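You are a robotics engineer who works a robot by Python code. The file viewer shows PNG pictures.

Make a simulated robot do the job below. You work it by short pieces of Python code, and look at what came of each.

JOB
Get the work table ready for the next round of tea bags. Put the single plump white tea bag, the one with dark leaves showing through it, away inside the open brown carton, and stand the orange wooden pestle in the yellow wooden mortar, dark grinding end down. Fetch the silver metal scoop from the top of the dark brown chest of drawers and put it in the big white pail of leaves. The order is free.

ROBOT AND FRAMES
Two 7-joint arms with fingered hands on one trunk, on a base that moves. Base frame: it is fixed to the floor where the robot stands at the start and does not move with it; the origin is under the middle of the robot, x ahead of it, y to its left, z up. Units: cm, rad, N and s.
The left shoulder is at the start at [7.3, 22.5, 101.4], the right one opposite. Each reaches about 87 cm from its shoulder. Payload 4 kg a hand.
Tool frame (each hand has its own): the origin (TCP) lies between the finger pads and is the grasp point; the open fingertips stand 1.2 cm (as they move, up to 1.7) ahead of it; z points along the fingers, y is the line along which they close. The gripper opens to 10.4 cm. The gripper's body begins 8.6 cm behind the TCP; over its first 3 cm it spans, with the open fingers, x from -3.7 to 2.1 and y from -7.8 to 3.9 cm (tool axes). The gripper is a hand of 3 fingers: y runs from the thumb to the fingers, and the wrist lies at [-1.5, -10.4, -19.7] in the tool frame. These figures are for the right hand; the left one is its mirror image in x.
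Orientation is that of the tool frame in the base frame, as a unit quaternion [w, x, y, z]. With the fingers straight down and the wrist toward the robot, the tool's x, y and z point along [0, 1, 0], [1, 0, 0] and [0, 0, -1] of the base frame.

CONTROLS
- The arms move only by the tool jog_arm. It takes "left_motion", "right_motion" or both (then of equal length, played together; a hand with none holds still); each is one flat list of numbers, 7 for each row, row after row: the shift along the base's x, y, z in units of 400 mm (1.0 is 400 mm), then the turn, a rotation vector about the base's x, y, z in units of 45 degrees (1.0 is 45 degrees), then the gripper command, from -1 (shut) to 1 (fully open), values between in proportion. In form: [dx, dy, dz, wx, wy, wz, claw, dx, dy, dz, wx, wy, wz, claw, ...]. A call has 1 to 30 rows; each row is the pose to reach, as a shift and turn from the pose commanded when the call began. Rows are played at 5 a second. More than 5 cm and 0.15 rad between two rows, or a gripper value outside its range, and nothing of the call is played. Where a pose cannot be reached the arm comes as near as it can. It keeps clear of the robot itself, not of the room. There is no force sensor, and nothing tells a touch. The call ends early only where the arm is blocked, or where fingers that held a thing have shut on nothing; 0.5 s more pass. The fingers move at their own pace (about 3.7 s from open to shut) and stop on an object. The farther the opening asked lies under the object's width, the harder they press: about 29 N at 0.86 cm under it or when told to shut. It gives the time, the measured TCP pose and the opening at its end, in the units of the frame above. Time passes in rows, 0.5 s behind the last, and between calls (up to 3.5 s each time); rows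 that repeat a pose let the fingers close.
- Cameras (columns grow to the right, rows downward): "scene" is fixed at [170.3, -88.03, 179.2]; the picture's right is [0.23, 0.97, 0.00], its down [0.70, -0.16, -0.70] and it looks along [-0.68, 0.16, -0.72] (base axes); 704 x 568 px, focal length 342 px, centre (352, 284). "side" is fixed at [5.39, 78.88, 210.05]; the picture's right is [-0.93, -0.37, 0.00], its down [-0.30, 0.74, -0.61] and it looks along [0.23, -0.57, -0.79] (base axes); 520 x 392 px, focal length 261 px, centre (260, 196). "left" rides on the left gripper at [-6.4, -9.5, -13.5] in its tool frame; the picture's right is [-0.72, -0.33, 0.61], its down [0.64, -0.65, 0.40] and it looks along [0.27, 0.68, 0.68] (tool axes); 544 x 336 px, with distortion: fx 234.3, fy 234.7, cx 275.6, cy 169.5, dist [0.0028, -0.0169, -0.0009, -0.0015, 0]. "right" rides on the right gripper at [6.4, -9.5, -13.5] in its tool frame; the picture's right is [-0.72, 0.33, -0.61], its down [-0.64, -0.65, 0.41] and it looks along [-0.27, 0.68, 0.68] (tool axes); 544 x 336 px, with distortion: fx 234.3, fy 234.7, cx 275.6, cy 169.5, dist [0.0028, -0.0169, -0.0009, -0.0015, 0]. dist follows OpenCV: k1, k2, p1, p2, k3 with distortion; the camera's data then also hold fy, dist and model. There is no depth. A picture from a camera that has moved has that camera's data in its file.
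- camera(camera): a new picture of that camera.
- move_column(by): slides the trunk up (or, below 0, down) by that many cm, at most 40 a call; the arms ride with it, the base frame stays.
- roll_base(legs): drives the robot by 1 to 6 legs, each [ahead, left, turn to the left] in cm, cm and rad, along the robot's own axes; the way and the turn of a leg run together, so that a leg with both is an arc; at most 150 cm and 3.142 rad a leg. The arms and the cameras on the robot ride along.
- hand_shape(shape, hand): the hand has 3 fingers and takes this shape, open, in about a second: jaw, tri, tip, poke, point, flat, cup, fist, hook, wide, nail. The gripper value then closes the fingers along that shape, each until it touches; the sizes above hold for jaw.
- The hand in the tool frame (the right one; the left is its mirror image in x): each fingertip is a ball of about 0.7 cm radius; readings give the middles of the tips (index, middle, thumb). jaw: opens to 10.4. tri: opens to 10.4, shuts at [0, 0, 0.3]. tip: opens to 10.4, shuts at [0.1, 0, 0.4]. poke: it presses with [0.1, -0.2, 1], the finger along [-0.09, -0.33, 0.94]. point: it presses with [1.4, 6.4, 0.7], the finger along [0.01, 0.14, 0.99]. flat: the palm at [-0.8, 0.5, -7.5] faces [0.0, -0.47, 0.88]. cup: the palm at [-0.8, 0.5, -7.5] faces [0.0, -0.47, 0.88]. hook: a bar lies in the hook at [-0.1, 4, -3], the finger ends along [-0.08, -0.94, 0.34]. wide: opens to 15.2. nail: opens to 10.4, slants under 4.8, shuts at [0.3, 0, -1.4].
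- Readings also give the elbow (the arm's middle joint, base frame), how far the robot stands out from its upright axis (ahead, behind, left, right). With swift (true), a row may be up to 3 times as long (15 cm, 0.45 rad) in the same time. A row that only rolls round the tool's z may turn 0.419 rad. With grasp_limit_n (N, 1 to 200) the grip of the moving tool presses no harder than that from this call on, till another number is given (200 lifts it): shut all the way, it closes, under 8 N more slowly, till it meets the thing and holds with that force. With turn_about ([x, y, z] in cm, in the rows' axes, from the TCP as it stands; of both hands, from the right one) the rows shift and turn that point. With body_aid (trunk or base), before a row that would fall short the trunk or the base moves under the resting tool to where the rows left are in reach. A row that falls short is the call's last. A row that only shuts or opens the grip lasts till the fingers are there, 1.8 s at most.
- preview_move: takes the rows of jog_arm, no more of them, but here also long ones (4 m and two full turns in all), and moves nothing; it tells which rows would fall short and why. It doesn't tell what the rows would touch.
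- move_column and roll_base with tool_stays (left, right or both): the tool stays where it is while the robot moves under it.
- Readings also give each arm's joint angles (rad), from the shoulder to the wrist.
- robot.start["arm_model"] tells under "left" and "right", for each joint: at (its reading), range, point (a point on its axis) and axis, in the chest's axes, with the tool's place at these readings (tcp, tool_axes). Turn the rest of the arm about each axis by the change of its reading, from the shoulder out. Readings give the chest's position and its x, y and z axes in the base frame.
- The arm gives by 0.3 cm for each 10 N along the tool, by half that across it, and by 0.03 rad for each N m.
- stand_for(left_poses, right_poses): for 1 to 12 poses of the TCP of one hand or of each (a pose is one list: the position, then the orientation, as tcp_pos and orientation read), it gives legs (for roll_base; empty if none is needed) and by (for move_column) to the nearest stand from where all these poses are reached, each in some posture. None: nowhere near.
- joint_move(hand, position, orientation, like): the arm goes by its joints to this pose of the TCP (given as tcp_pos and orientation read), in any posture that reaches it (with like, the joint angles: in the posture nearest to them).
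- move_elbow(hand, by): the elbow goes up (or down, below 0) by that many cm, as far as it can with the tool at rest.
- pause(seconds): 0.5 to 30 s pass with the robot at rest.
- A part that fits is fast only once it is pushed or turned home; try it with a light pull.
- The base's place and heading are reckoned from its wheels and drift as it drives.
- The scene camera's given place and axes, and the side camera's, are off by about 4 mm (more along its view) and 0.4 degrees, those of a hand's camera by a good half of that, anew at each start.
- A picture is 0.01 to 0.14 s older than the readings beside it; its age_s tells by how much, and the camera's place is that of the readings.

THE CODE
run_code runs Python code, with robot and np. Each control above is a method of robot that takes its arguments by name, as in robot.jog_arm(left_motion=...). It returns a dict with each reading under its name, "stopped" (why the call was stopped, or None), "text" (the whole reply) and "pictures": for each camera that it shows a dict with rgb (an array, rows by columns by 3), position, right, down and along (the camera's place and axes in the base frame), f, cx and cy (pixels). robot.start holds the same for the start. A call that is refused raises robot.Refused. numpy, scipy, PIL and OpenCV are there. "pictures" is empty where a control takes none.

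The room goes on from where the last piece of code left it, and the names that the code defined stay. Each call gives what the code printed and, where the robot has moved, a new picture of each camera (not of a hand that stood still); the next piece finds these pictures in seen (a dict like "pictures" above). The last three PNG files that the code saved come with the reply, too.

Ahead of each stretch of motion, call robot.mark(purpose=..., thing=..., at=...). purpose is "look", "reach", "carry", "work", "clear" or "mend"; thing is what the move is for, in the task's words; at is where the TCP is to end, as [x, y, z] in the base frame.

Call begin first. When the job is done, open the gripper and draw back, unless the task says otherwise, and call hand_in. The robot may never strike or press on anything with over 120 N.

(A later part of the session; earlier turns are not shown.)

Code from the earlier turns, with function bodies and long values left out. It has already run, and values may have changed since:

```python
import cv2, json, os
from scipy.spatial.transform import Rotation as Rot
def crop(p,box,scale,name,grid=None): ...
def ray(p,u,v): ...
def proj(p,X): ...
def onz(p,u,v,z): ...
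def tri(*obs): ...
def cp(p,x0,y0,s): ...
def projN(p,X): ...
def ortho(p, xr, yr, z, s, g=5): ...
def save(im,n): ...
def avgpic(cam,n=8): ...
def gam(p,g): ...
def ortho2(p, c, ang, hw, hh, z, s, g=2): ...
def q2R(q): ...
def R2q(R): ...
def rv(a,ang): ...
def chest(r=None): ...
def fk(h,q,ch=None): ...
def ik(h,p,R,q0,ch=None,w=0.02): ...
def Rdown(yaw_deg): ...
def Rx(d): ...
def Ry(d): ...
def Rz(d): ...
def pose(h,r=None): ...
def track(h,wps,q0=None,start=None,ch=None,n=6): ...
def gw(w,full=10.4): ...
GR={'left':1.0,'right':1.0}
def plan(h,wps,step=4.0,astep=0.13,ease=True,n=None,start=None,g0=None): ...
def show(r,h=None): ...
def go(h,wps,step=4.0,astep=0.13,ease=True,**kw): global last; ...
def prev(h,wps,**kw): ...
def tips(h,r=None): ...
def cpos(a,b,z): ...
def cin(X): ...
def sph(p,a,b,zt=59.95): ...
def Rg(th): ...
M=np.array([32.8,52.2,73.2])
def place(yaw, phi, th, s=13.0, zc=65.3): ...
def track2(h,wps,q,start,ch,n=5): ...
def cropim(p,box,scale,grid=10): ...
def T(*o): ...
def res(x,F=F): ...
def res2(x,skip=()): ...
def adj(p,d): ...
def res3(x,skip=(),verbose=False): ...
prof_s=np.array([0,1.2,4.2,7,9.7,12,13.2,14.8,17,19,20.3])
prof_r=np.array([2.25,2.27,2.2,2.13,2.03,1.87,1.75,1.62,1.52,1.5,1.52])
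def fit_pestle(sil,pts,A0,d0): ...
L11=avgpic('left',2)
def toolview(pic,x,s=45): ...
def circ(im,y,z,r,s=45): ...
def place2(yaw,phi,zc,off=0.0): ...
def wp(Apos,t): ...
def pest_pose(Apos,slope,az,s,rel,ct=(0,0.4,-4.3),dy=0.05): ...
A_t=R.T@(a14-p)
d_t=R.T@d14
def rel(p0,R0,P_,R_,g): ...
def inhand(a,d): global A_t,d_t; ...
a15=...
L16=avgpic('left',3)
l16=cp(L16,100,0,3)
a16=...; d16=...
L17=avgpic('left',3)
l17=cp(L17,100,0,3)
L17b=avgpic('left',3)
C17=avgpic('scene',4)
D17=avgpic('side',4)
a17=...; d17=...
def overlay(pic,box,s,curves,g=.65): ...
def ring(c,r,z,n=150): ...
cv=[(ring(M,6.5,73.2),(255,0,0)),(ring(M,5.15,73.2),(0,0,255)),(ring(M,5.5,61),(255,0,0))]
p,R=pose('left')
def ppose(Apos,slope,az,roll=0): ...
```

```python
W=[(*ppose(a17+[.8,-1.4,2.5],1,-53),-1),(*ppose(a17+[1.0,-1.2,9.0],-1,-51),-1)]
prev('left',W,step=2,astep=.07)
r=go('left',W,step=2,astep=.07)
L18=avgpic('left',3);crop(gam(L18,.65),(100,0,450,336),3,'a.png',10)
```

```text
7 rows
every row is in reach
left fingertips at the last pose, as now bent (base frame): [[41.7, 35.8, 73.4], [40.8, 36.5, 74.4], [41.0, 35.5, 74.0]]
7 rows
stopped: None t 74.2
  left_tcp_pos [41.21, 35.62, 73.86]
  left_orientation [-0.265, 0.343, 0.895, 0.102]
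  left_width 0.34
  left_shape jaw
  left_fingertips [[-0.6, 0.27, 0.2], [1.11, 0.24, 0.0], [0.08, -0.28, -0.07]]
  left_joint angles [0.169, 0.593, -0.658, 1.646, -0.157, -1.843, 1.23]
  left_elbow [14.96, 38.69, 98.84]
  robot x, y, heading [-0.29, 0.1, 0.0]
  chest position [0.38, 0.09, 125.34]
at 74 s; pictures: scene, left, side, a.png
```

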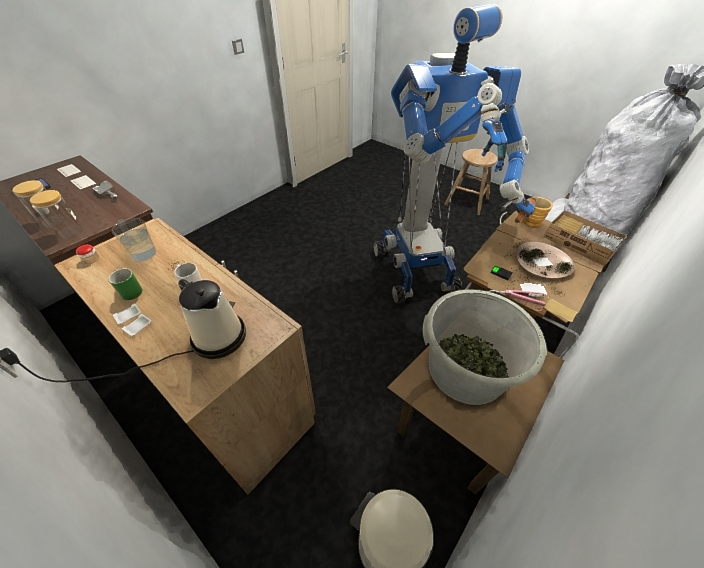

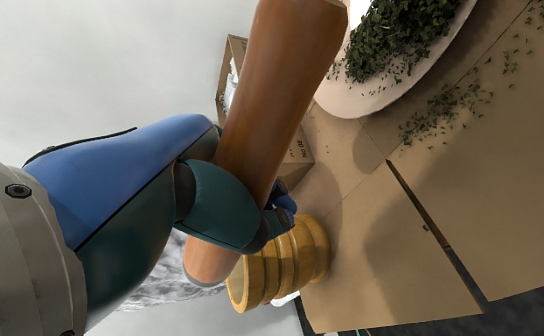

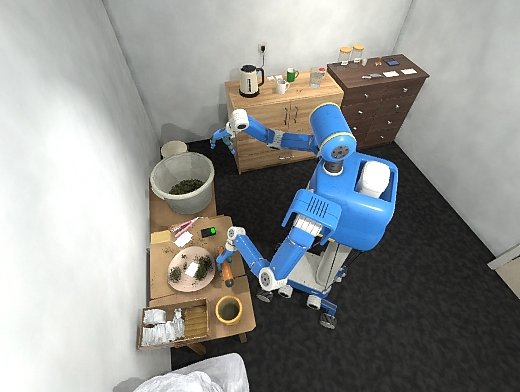

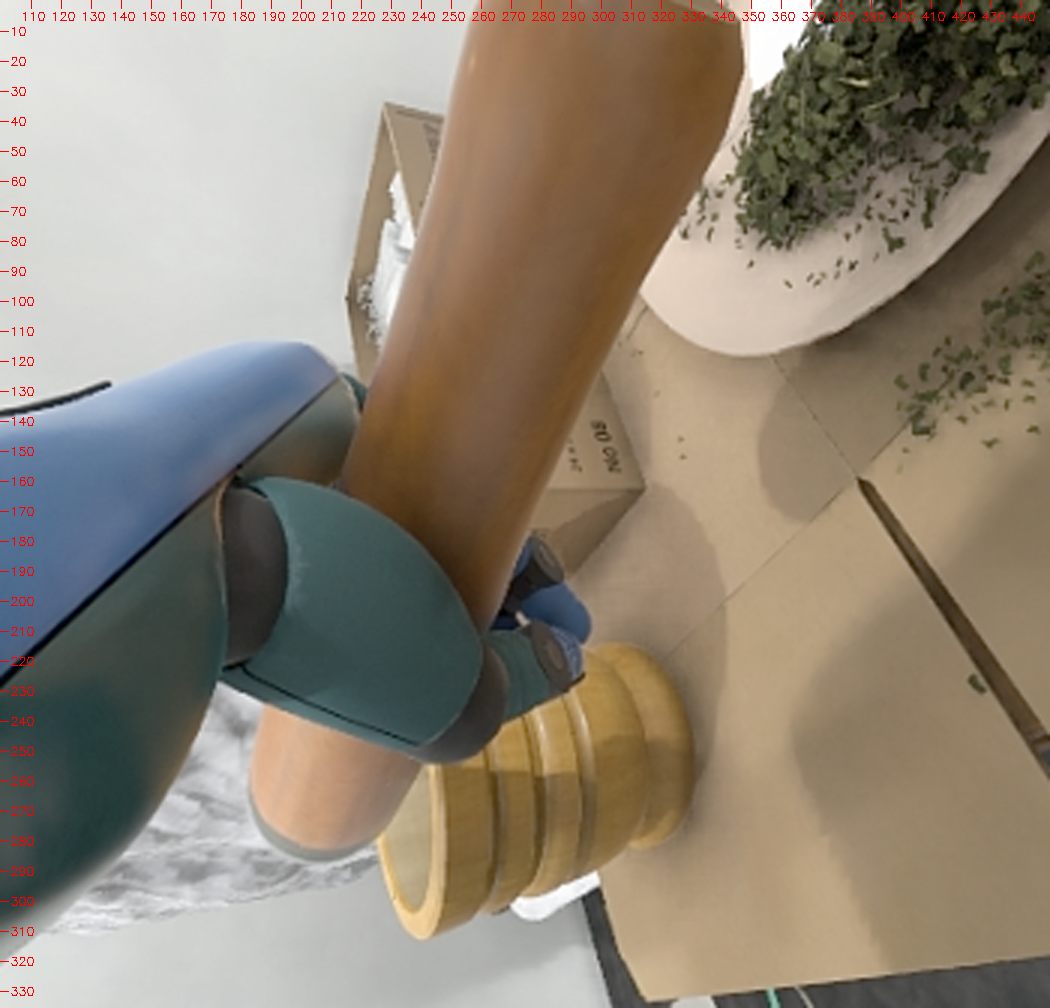

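```python
l18=cp(L18,100,0,3)
a18,d18=fit_pestle([l18(*q) for q in [(463,45),(435,175),(392,325),(340,485),(260,710),(250,795),(285,852),(345,857),(410,778),(497,612),(560,455),(632,305),(712,165)]],[(l18(630,-25),21.2,.1)],a17+[1,-1,9],np.array([-.6,.75,0]))
inhand(a18,d18)
az=-45;u=np.array([np.cos(np.radians(az)),np.sin(np.radians(az)),0]);M0=np.r_[M[:2],0]
HP=np.array([[1.11,.24,0,.85],[1.1,1.6,-1,.95],[1.15,3.1,-2.6,1.05],[1.2,3.2,-6.3,1.3],[.08,-.28,-.07,.85],[0,-1.4,-1.5,1],[.3,-2.8,-4.5,1.6],[.8,-3.3,-8,2.4]])
def dwall(X):
    rr=np.linalg.norm(X[...,:2]-M[:2],axis=-1);dr=np.maximum(0,np.maximum(5.1-rr,rr-6.6));dz=np.maximum(0,X[...,2]-73.4);return np.hypot(dr,dz)
def clear(pp,rr):
    ss=np.linspace(0,20,41)
    for p_,R_ in zip(pp,rr):
        a=p_+R_@A_t;d=R_@d_t
        print(a.round(1),'slope %.0f'%np.degrees(np.arcsin(-d[2])),'hand %.1f pestle %.1f'%((dwall(p_+HP[:,:3]@R_.T)-HP[:,3]).min(),(dwall(a-ss[:,None]*d)-np.interp(ss,prof_s,prof_r)).min()))
W=[(*ppose(M0+u*2.5+[0,0,77.3],5,-47),-1),(*ppose(M0+[0,0,74.3],24,az),-1),(*ppose(M0-u*.8+[0,0,71.7],44,az),-1),(*ppose(M0-u*.5+[0,0,69.2],64,az),-1)]
rows,pp,rr,gg=plan('left',W,step=2.4,astep=.10);clear(pp,rr);prev('left',W,step=2.4,astep=.10)
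```

```text
[ 0.    0.03 -0.02 -0.01 -0.07  0.11 -0.05 -0.03  0.05 -0.03  0.04 -0.01 -0.04  0.01 -0.   -0.02 -0.03]
A [36.576 42.622 78.272] d [-0.626  0.779  0.033] tool [9.218 2.113 0.728] [0.845 0.162 0.51 ] cross [ 0.     0.35  -4.834] s 10.909570398268128
[36.2 44.4 78.1] slope -1 hand 8.6 pestle 2.9
[35.6 47.2 77.8] slope 1 hand 6.0 pestle 2.2
[35.1 49.4 77.5] slope 3 hand 4.0 pestle 2.0
[34.5 50.6 77.2] slope 6 hand 2.9 pestle 1.8
[33.9 51.3 76.3] slope 11 hand 2.2 pestle 1.4
[33.4 51.8 75.4] slope 17 hand 1.6 pestle 1.0
[32.9 52.1 74.5] slope 22 hand 1.2 pestle 0.8
[32.6 52.4 73.7] slope 28 hand 0.8 pestle 0.6
[32.4 52.6 73. ] slope 34 hand 0.5 pestle 0.6
[32.3 52.7 72.3] slope 39 hand 0.3 pestle 0.7
[32.2 52.8 71.6] slope 45 hand 0.2 pestle 0.7
[32.2 52.8 70.9] slope 50 hand 0.2 pestle 0.8
[32.3 52.7 70.2] slope 56 hand 0.2 pestle 0.9
[32.4 52.6 69.5] slope 61 hand 0.2 pestle 1.0
[32.4 52.6 69.2] slope 64 hand 0.1 pestle 1.0
15 rows
every row is in reach
left fingertips at the last pose, as now bent (base frame): [[37.9, 46.6, 75.1], [36.6, 47.5, 74.4], [37.0, 46.6, 75.0]]
at 74 s; pictures: scene, side
```

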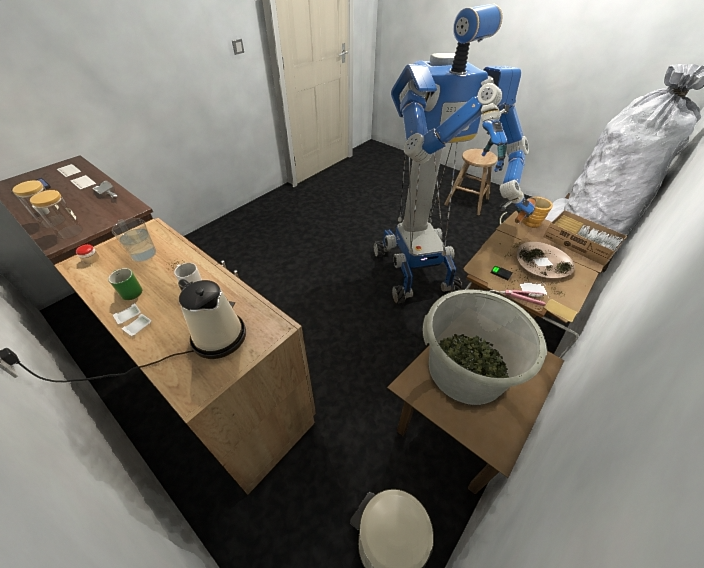

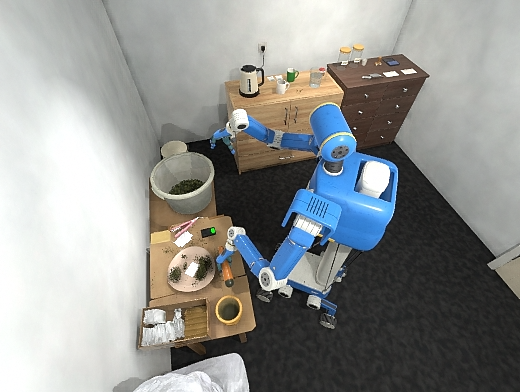

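```python
W=[(*ppose(M0+u*2.5+[0,0,77.6],5,-47),-1),(*ppose(M0+[0,0,75.1],24,az),-1),(*ppose(M0-u*.6+[0,0,72.7],44,az),-1),(*ppose(M0-u*.5+[0,0,70.0],68,-42),-1)]
rows,pp,rr,gg=plan('left',W,step=2.4,astep=.10);clear(pp,rr)
robot.mark(purpose='carry',thing='orange wooden pestle',at=[float(x) for x in W[-1][0]])
r=go('left',W,step=2.4,astep=.10)
L19=avgpic('left',3);crop(gam(L19,.65),(100,0,450,336),3,'a.png',10)
C19=avgpic('scene',4);D19=avgpic('side',4)
save(np.hstack([overlay(D19,(205,270,255,330),12,cv[:1],.9),overlay(C19,(508,180,558,240),12,cv[:1],.9)]),'b.png')
```

```text
[36.2 44.3 78.2] slope -1 hand 8.6 pestle 2.9
[35.7 47.2 78. ] slope 1 hand 6.0 pestle 2.3
[35.1 49.3 77.8] slope 3 hand 4.1 pestle 2.2
[34.5 50.5 77.5] slope 6 hand 3.0 pestle 2.1
[33.9 51.3 76.8] slope 11 hand 2.4 pestle 1.8
[33.4 51.8 76.1] slope 16 hand 1.9 pestle 1.6
[32.9 52.1 75.4] slope 22 hand 1.6 pestle 1.5
[32.7 52.4 74.7] slope 27 hand 1.3 pestle 1.4
[32.5 52.5 74. ] slope 33 hand 1.3 pestle 1.3
[32.4 52.6 73.4] slope 38 hand 1.3 pestle 1.3
[32.4 52.6 72.7] slope 44 hand 1.2 pestle 1.3
[32.3 52.6 72.1] slope 49 hand 1.2 pestle 1.3
[32.3 52.6 71.4] slope 55 hand 1.3 pestle 1.4
[32.3 52.6 70.8] slope 60 hand 1.3 pestle 1.5
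[32.4 52.6 70.3] slope 66 hand 1.4 pestle 1.7
[32.4 52.6 70. ] slope 68 hand 1.4 pestle 1.7
16 rows
stopped: None t 77.8
  left_tcp_pos [37.33, 47.48, 76.28]
  left_orientation [0.272, 0.288, 0.902, -0.172]
  left_width 0.34
  left_shape jaw
  left_fingertips [[-0.6, 0.27, 0.2], [1.09, 0.0, -0.1], [-0.01, -0.39, -0.01]]
  left_joint angles [-0.579, 0.881, -0.005, 1.766, 0.623, -0.391, 1.328]
  left_elbow [-6.3, 46.42, 108.08]
  robot x, y, heading [-0.29, 0.1, 0.0]
  chest position [0.3, 0.09, 125.36]
at 78 s; pictures: scene, left, side, a.png, b.png
```

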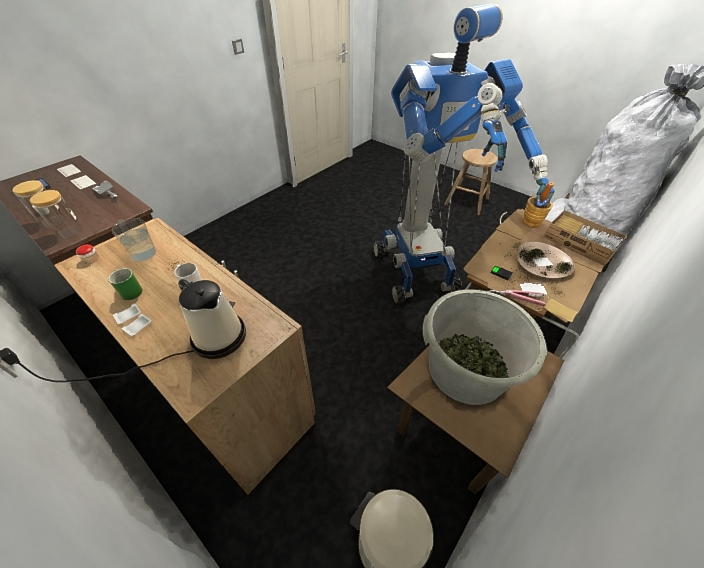

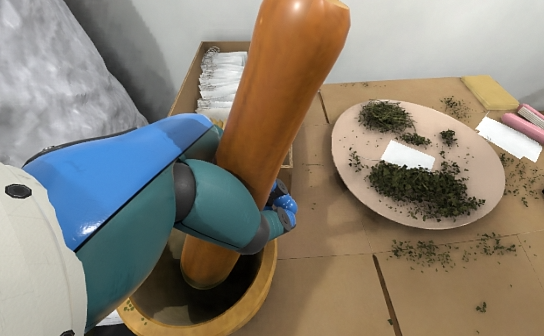

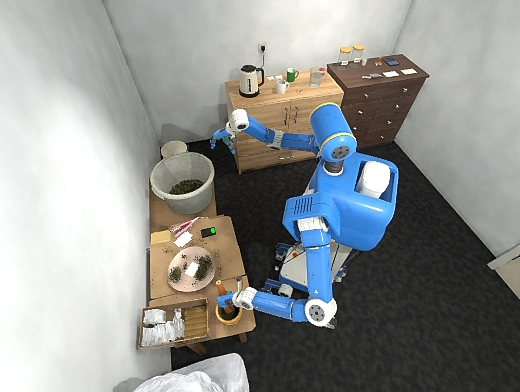

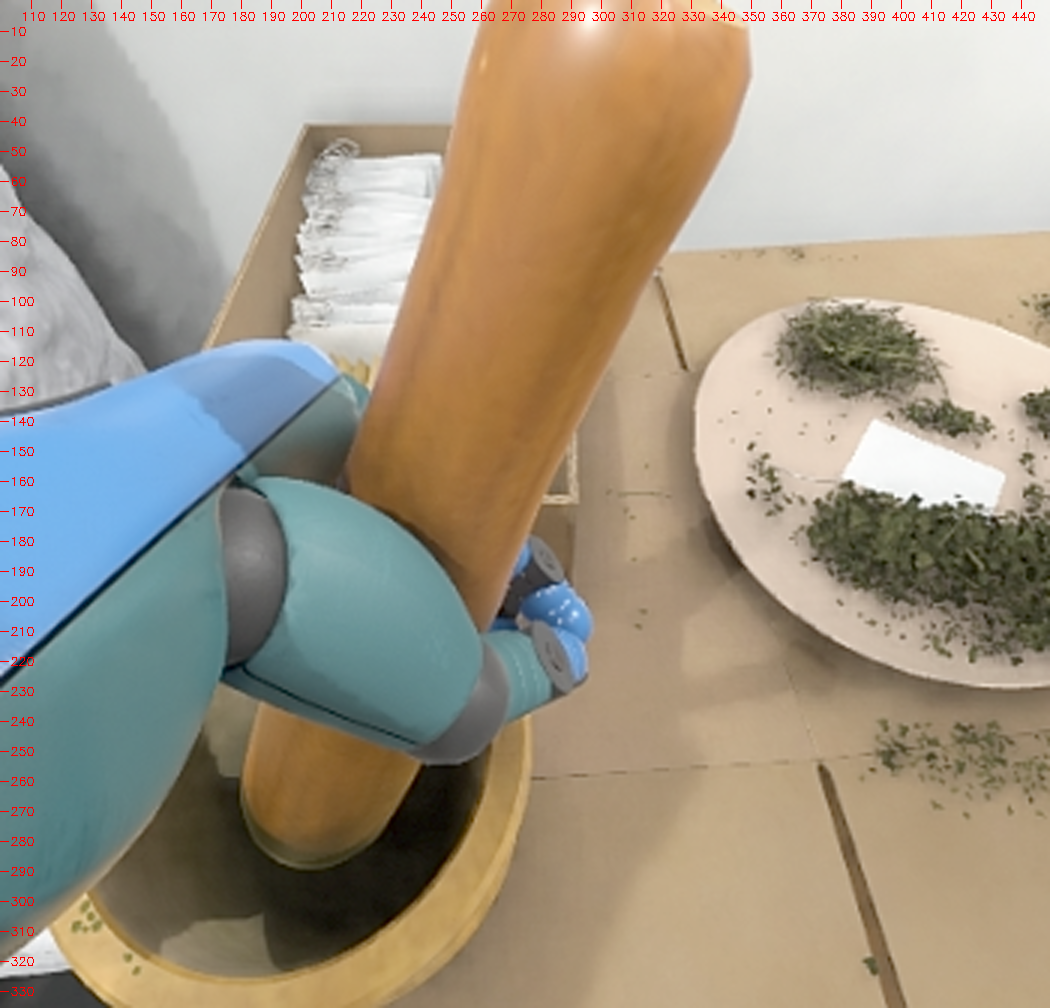

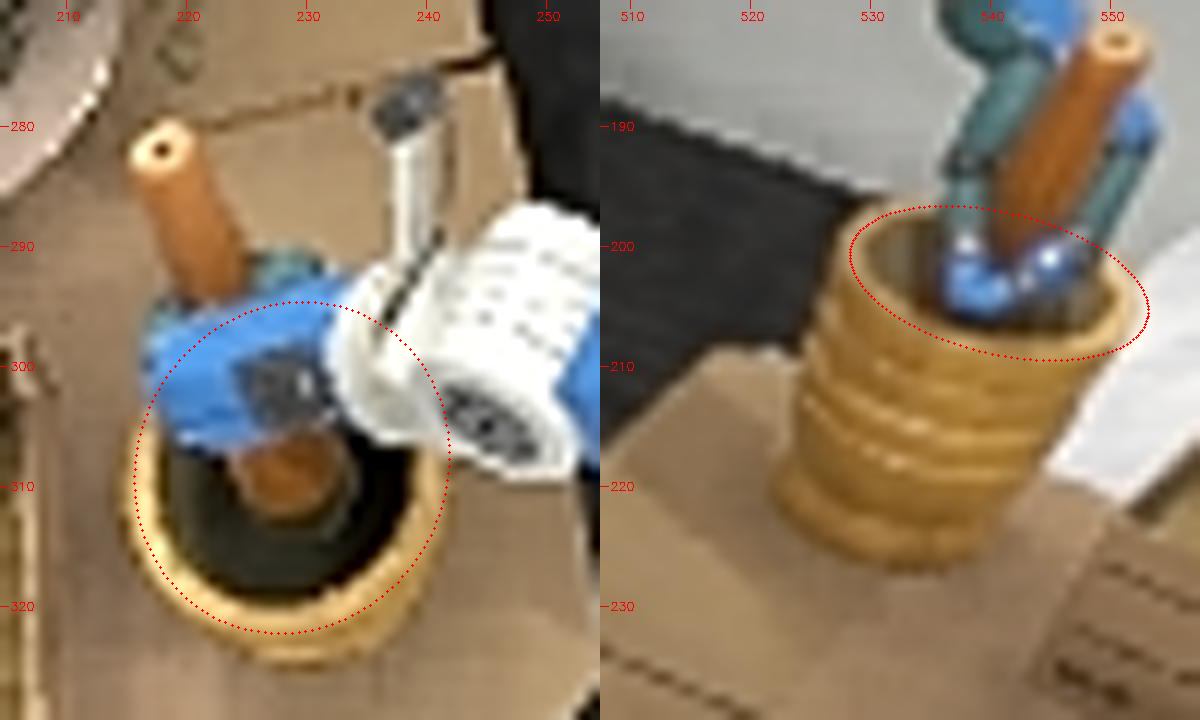

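```python
l19=cp(L19,100,0,3)
a19,d19=fit_pestle([l19(*q) for q in [(472,45),(440,175),(394,330),(346,465),(258,705),(241,805),(275,858),(340,863),(405,790),(497,612),(565,450),(636,305),(714,170)]],[(l19(640,-15),21.2,.1)],np.array([32.4,52.6,70]),np.array([-.28,.25,-.93]))
inhand(a19,d19)
for q in [(485,770),(440,880),(350,955),(240,980),(150,960),(90,890)]:
    X=onz(*l19(*q),73.3);print(X,np.linalg.norm(X[:2]-M[:2]))
az=-36;u=np.array([np.cos(np.radians(az)),np.sin(np.radians(az)),0])
W=[(*ppose(M0-u*.3+[0,0,68.3],80,-39),-1),(*ppose(M0+[0,0,66.4],89,az),-1)]
rows,pp,rr,gg=plan('left',W,step=1.5,astep=.09);clear(pp,rr);prev('left',W,step=1.5,astep=.09)
```

```text
[ 0.    0.03 -0.01 -0.03 -0.05  0.08  0.   -0.03  0.01  0.03  0.02 -0.01 -0.03  0.01  0.   -0.01  0.01]
A [32.182 52.348 70.126] d [-0.302  0.245 -0.921] tool [9.235 1.562 0.591] [0.855 0.146 0.498] cross [ 0.    -0.018 -4.79 ] s 10.804250616182223
[34.595 47.659 73.3  ] 4.88350507091905
[31.853 47.101 73.3  ] 5.186370004068304
[29.49  47.923 73.3  ] 5.407952425781749
[27.769 49.713 73.3  ] 5.612143653787428
[26.915 51.757 73.3  ] 5.901629902700334
[27.102 54.158 73.3  ] 6.024609448723796
[32.2 52.4 69.8] slope 70 hand 1.3 pestle 1.8
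[32.4 52.4 69.2] slope 74 hand 1.1 pestle 2.0
[32.5 52.4 68.5] slope 78 hand 0.9 pestle 2.2
[32.6 52.3 67.8] slope 83 hand 0.7 pestle 2.4
[32.7 52.2 66.9] slope 87 hand 0.5 pestle 2.7
[32.8 52.2 66.4] slope 89 hand 0.6 pestle 2.8
6 rows
every row is in reach
left fingertips at the last pose, as now bent (base frame): [[36.6, 49.3, 75.1], [35.3, 49.5, 73.9], [35.7, 48.9, 74.8]]
at 78 s; pictures: scene, side
```

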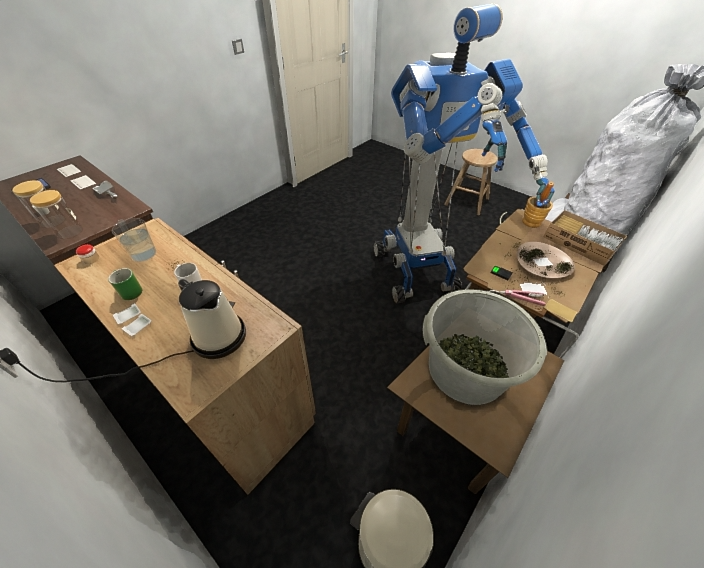

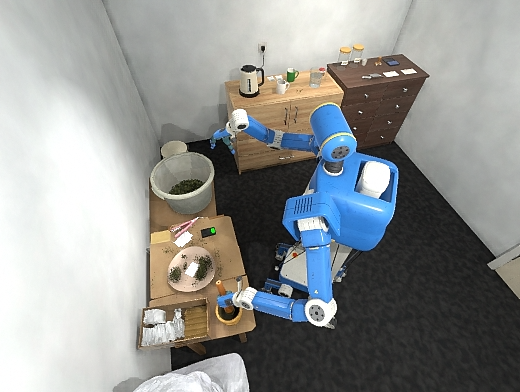

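```python
M=np.array([32.45,52.3,73.5]);M0=np.r_[M[:2],0]
W=[(*ppose(M0-u*.2+[0,0,68.5],80,-39),-1),(*ppose(M0+[0,0,66.6],89,az),-1)]
robot.mark(purpose='carry',thing='orange wooden pestle',at=[float(x) for x in W[-1][0]])
rows,pp,rr,gg=plan('left',W,step=1.5,astep=.09)
rows+=rows[-7:-1]+[gw(2.0)]
r=robot.jog_arm(left_motion=rows);last=r;GR['left']=gw(2.0);show(r,'left')
L20=avgpic('left',3);crop(gam(L20,.65),(100,0,450,336),3,'a.png',10)
C20=avgpic('scene',4);D20=avgpic('side',4)
save(np.hstack([overlay(D20,(205,270,255,330),12,cv[:1],.9),overlay(C20,(508,175,558,235),12,cv[:1],.9)]),'b.png')
```

```text
stopped: None t 80.2
  left_tcp_pos [35.64, 49.34, 74.95]
  left_orientation [0.445, 0.235, 0.838, -0.212]
  left_width 2.07
  left_shape jaw
  left_fingertips [[-0.57, 1.7, 0.41], [1.13, 1.86, 0.36], [-0.02, -1.79, 0.28]]
  left_joint angles [-0.553, 0.99, -0.276, 1.489, 0.846, 0.286, 1.457]
  left_elbow [-5.02, 47.95, 109.64]
  robot x, y, heading [-0.29, 0.1, 0.0]
  chest position [0.29, 0.07, 125.36]
at 80 s; pictures: scene, left, side, a.png, b.png
```

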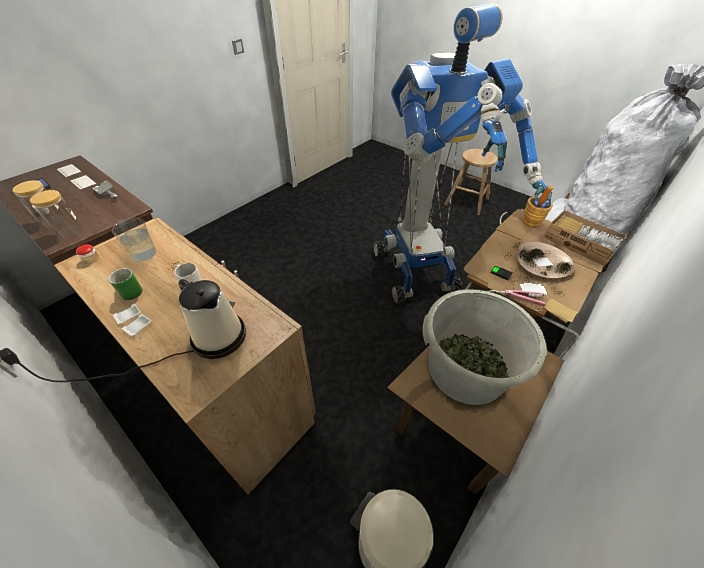

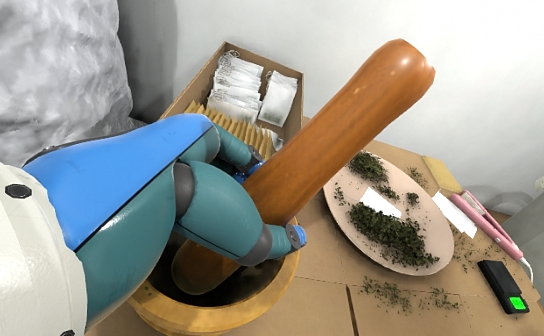

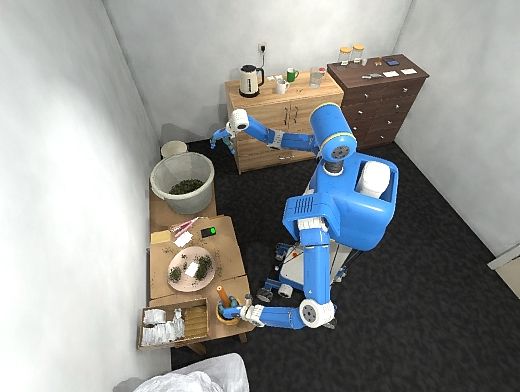

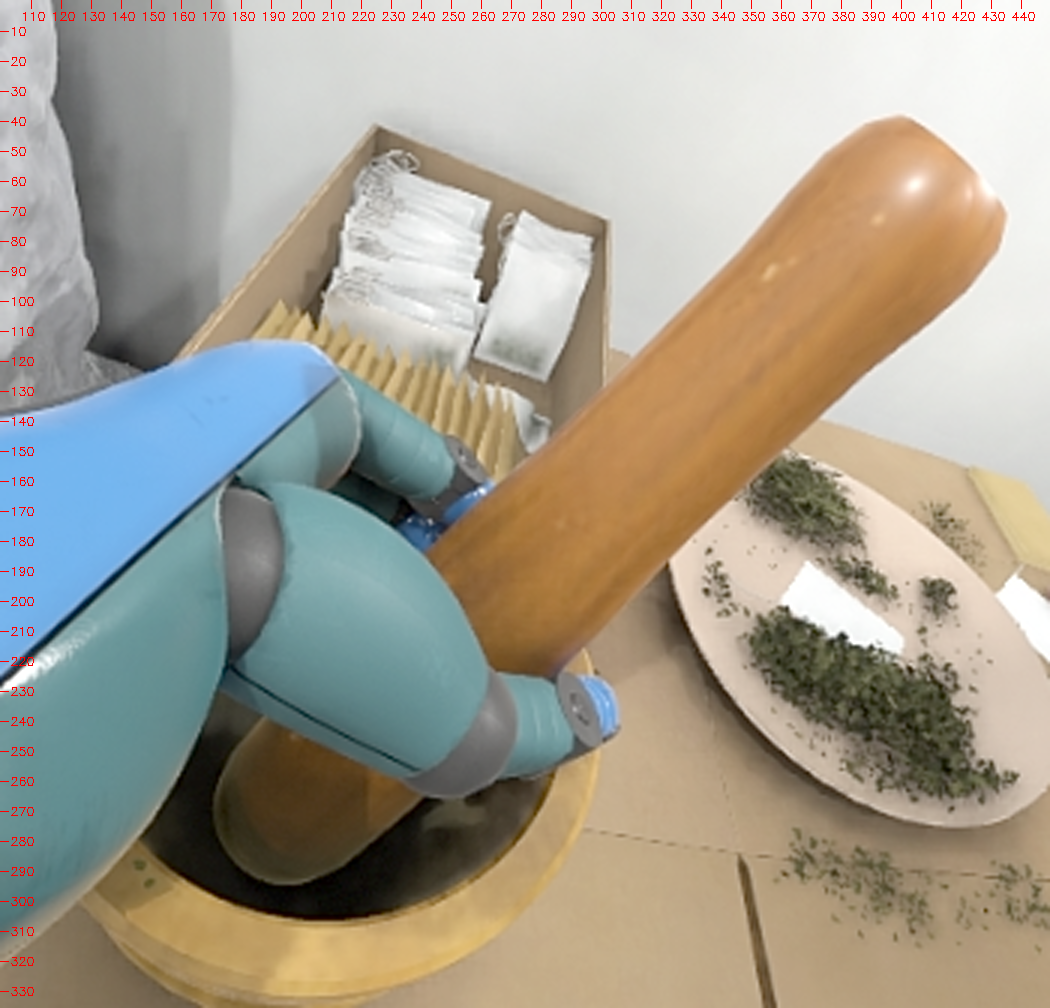

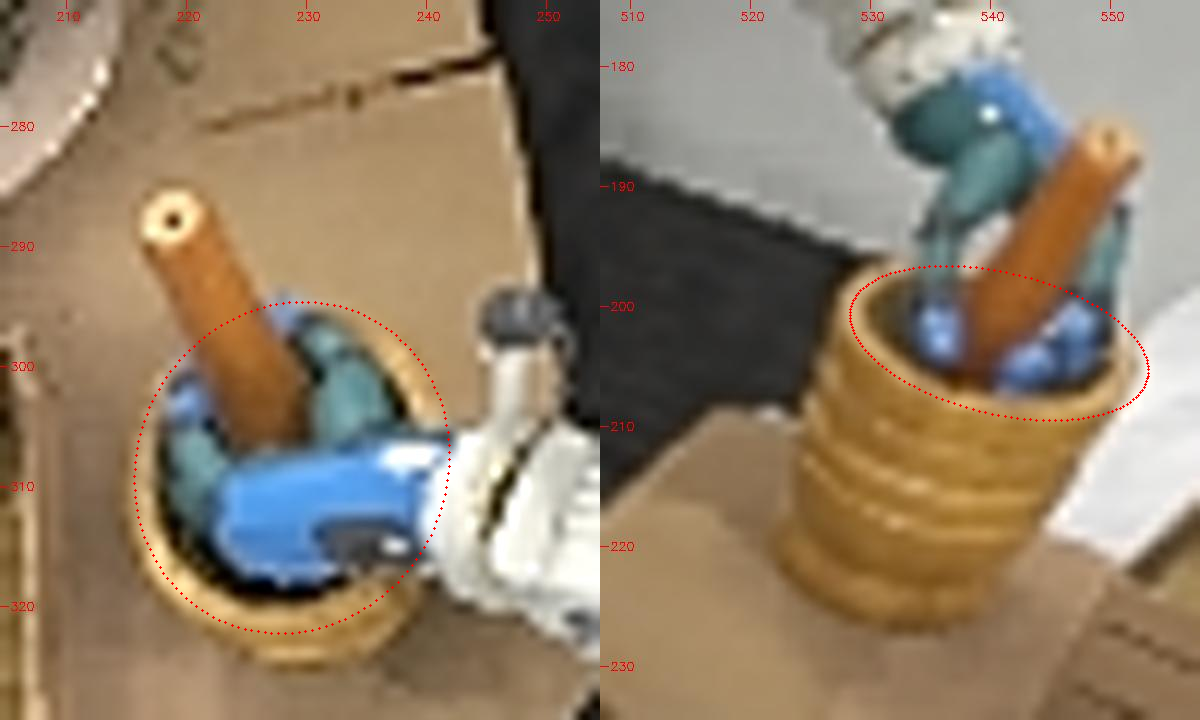

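```python
l20=cp(L20,100,0,3)
a20,d20=fit_pestle([l20(*q) for q in [(800,182),(720,278),(600,387),(500,480),(430,548),(262,720),(215,800),(240,870),(310,880),(415,808),(570,660),(670,552),(790,447),(900,343)]],[(l20(960,160),21.2,.5)],np.array([32.4,52.6,66]),np.array([-.28,.2,-.93]))
inhand(a20,d20);print(np.degrees(np.arccos(-d20[2])))
p,R=pose('left');clear([p],[R])
print(tri(cp(D20,205,270,12)(172,220),cp(C20,508,175,12)(508,140)),a20-d20*21.2)
Rl=R@Ry(10)
W=[(p+u*1.0+[0,0,1.3],R,gw(3.0),.8),(p+u*1.0+[0,0,2.2],R,gw(6.0),.4),(p-u*4+[0,0,7],R,gw(7))]
print(W)
```

```text
[-0.    0.04 -0.09  0.05  0.   -0.02  0.   -0.01  0.03 -0.05  0.09 -0.04 -0.12  0.07  0.01 -0.   -0.01 -0.02]
A [31.539 52.378 67.373] d [-0.317  0.17  -0.933] tool [ 9.051  1.148 -0.466] [0.98  0.088 0.18 ] cross [ 0.     0.337 -2.125] s 9.23706739000489
21.05722783344923
[31.5 52.4 67.4] slope 69 hand 0.6 pestle 1.2
(array([38.06, 48.29, 87.  ]), [0.39, 0.39]) [38.251 48.776 87.158]
[(array([36.449, 48.752, 76.25 ]), array([[-0.494,  0.582,  0.646],
       [ 0.205,  0.8  , -0.564],
       [-0.845, -0.146, -0.514]]), -0.42307692307692313, 0.8), (array([36.449, 48.752, 77.15 ]), array([[-0.494,  0.582,  0.646],
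       [ 0.205,  0.8  , -0.564],
       [-0.845, -0.146, -0.514]]), 0.15384615384615374, 0.4), (array([32.404, 51.691, 81.95 ]), array([[-0.494,  0.582,  0.646],
       [ 0.205,  0.8  , -0.564],
       [-0.845, -0.146, -0.514]]), 0.34615384615384603)]
at 80 s; pictures: none, as the robot has not moved
```

```python
p,R=pose('left');ul=np.r_[-d20[:2]/np.linalg.norm(d20[:2]),0]
pe=p+ul*1.6+[0,0,1.3]
robot.mark(purpose='clear',thing='orange wooden pestle',at=[27,38,90])
rows=rel(p,R,p+ul*.5+[0,0,.6],R,gw(2.0))+rel(p,R,p+ul*1.1+[0,0,1.0],R,gw(2.35))+rel(p,R,pe,R,gw(2.7))+rel(p,R,pe+[0,0,.1],R,gw(3.1))+rel(p,R,pe+[0,0,.3],R,gw(3.6))+rel(p,R,pe+[0,0,.3],R,gw(6.5))
r=robot.jog_arm(left_motion=rows);last=r;GR['left']=gw(6.5);show(r,'left')
L21=avgpic('left',3);crop(gam(L21,.65),(100,0,500,336),2.7,'a.png',10)
C21=avgpic('scene',4);D21=avgpic('side',4)
save(np.hstack([overlay(D21,(205,270,255,330),12,cv[:1],.9),overlay(C21,(508,175,558,235),12,cv[:1],.9)]),'b.png')
```

```text
stopped: None t 82.1
  left_tcp_pos [37.06, 48.59, 76.46]
  left_orientation [0.445, 0.235, 0.838, -0.212]
  left_width 6.41
  left_shape jaw
  left_fingertips [[-0.59, 3.89, 0.46], [1.15, 4.05, 0.38], [0.05, -3.96, 0.31]]
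  left_joint angles [-0.571, 0.974, -0.208, 1.559, 0.864, 0.204, 1.419]
  left_elbow [-5.25, 47.71, 109.37]
  robot x, y, heading [-0.29, 0.1, 0.0]
  chest position [0.28, 0.06, 125.36]
at 82 s; pictures: scene, left, side, a.png, b.png
```

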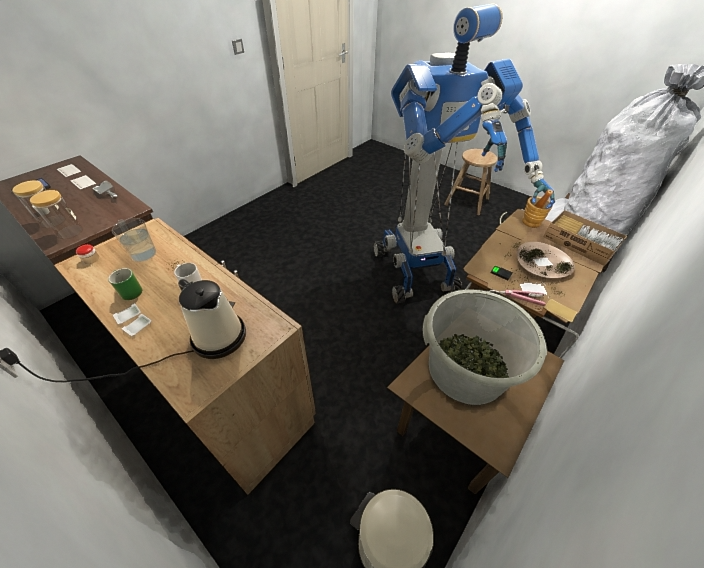

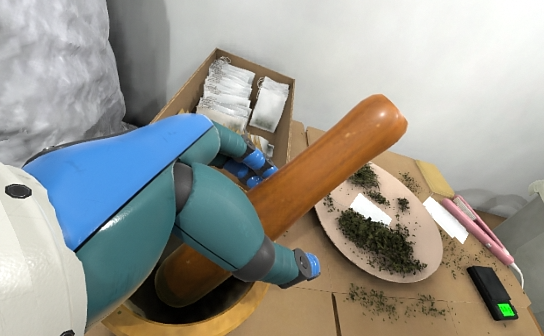

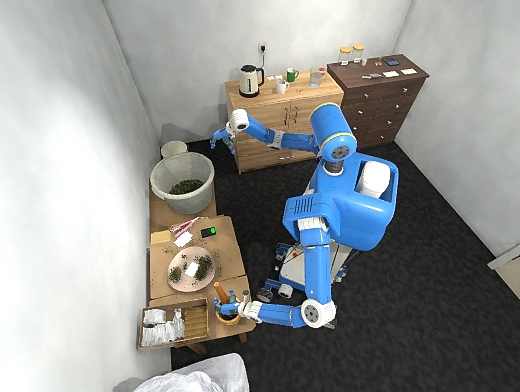

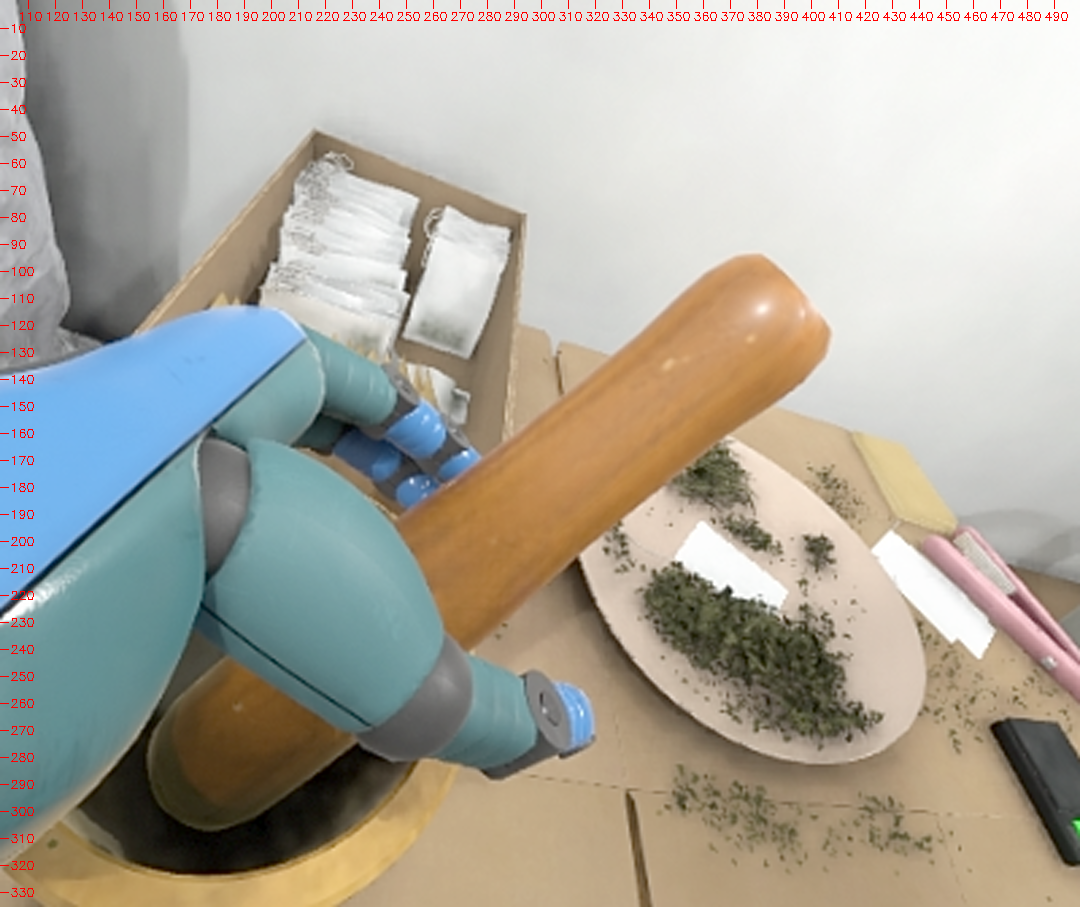

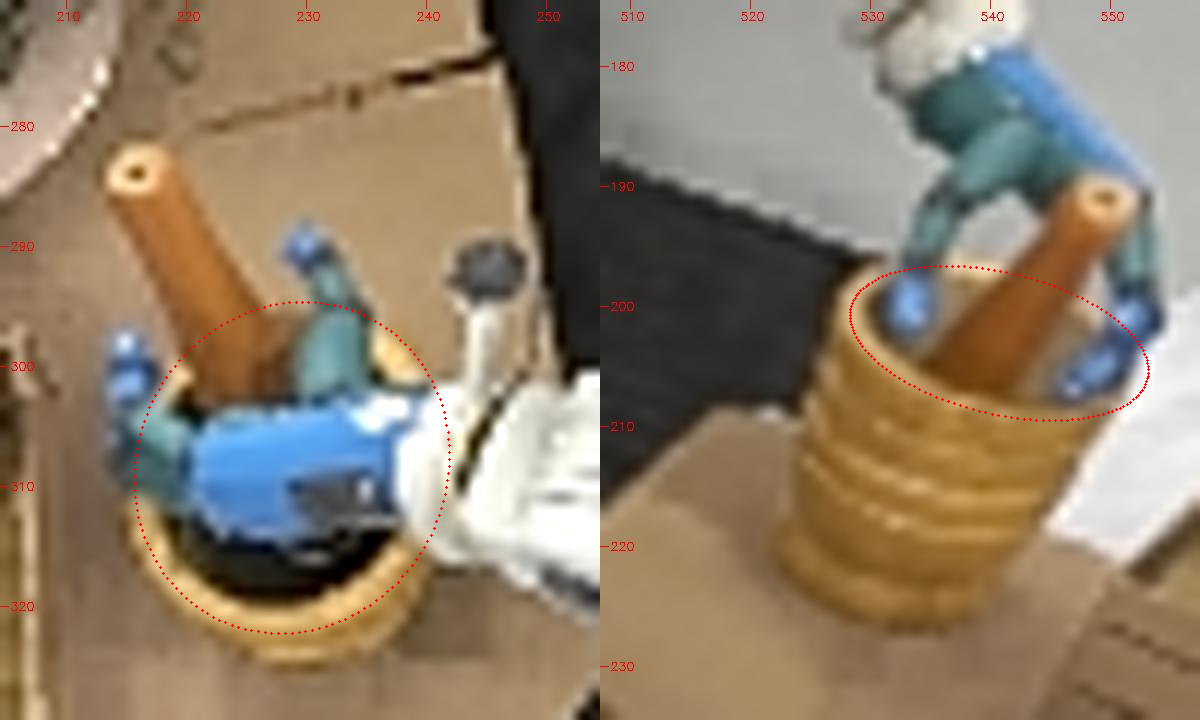

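```python
l21=cp(L21,100,0,2.7)
a21,d21=fit_pestle([l21(*q) for q in [(680,295),(600,365),(500,445),(400,517),(225,658),(148,760),(180,820),(250,820),(350,748),(490,633),(600,538),(720,440),(790,390)]],[(l21(795,293),21.2,.5)],a20,d20)
inhand(a21,d21);print('lean',np.degrees(np.arccos(-d21[2])),a21-21.2*d21)
p,R=pose('left')
Rt=Rdown(62)@Ry(-45)
W=[(p-R[:,2]*7+[0,0,2],R,gw(7)),([27,39,88],Rt,gw(7))]
track('left',[w[:2] for w in W])
rows,pp,rr,gg=plan('left',W,step=3.5);t=robot.preview_move(left_motion=rows)['text'];print(t)
if t.startswith('every row'): r=go('left',W,step=3.5);print(r['stands out'])
```

```text
[-0.    0.02  0.   -0.03 -0.01  0.04  0.02 -0.03  0.02  0.04 -0.04  0.01 -0.02  0.02 -0.    0.01 -0.  ]
A [31.768 52.172 67.174] d [-0.409  0.227 -0.884] tool [11.195  1.14  -0.664] [0.995 0.073 0.062] cross [ 0.     0.324 -1.367] s 11.246801201328259
lean 27.87842326027582 [40.436 47.362 85.913]
[32.539 52.54  82.06 ] q [-0.79  1.17 -0.13  1.65  0.91  0.32  1.54] err 0.00 marg 0.37 elbow [ -7.  50. 117.] wrist [13. 56. 92.]
[27. 39. 88.] q [-0.91 -0.12  0.46  2.38  0.77 -0.68  0.53] err 0.00 marg 0.14 elbow [-16.  17. 103.] wrist [  9.  37. 101.]
every row is in reach
left fingertips at the last pose, as now bent (base frame): [[29.4, 42.1, 88.2], [28.4, 42.8, 87.0], [25.3, 35.4, 87.9]]
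8 rows
stopped: None t 84.4
  left_tcp_pos [26.99, 39.24, 88.11]
  left_orientation [0.372, 0.224, 0.896, -0.092]
  left_width 7.07
  left_shape jaw
  left_fingertips [[-0.57, 4.23, 0.36], [1.1, 4.19, 0.31], [0.0, -4.32, 0.28]]
  left_joint angles [-1.045, 0.246, 0.26, 2.375, 0.398, -0.45, 1.147]
  left_elbow [-21.12, 26.67, 108.26]
  robot x, y, heading [-0.29, 0.11, 0.0]
  chest position [0.14, 0.06, 125.36]
[68.3, 33.2, 47.2, 35.4]
at 84 s; pictures: scene, left, side
```

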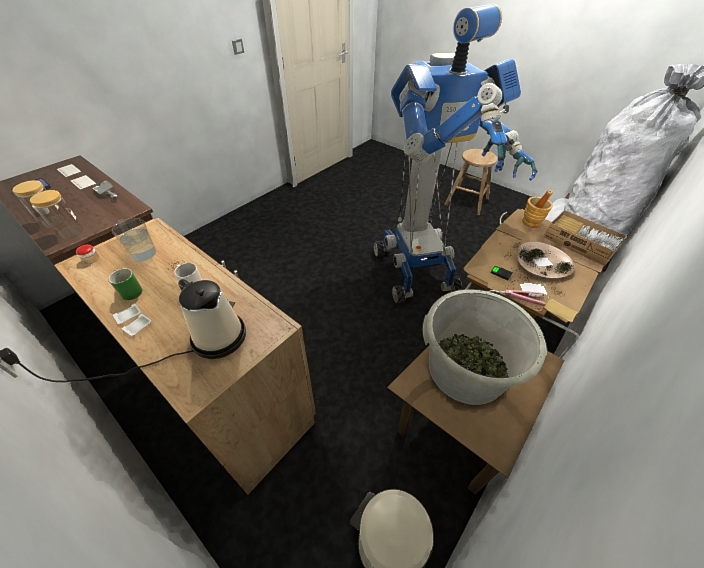

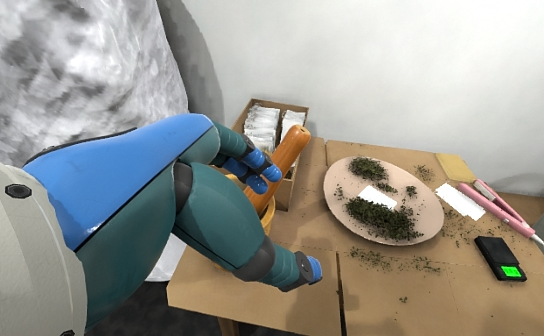

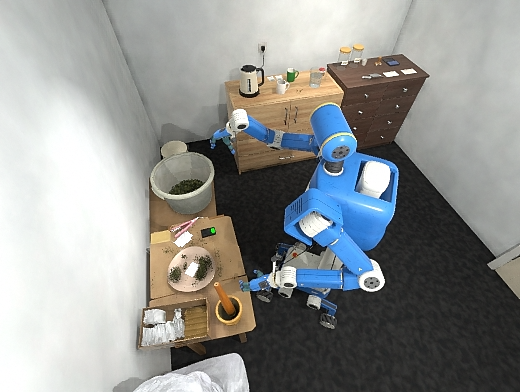

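```python
C22=avgpic('scene',8);D22=avgpic('side',8);R22=avgpic('right',4)
save(np.hstack([cropim(gam(C22,.8),(380,275,575,455),4),cropim(gam(D22,.8),(140,140,230,230),8)]),'a.png')
crop(gam(R22,.8),(165,105,325,255),6,'b.png',10)
save(np.vstack([cropim(gam(C22,.8),(80,170,130,210),20),cropim(gam(D22,.8),(350,65,400,90),20)]),'c.png')
```

```text
at 84 s; pictures: a.png, b.png, c.png
```

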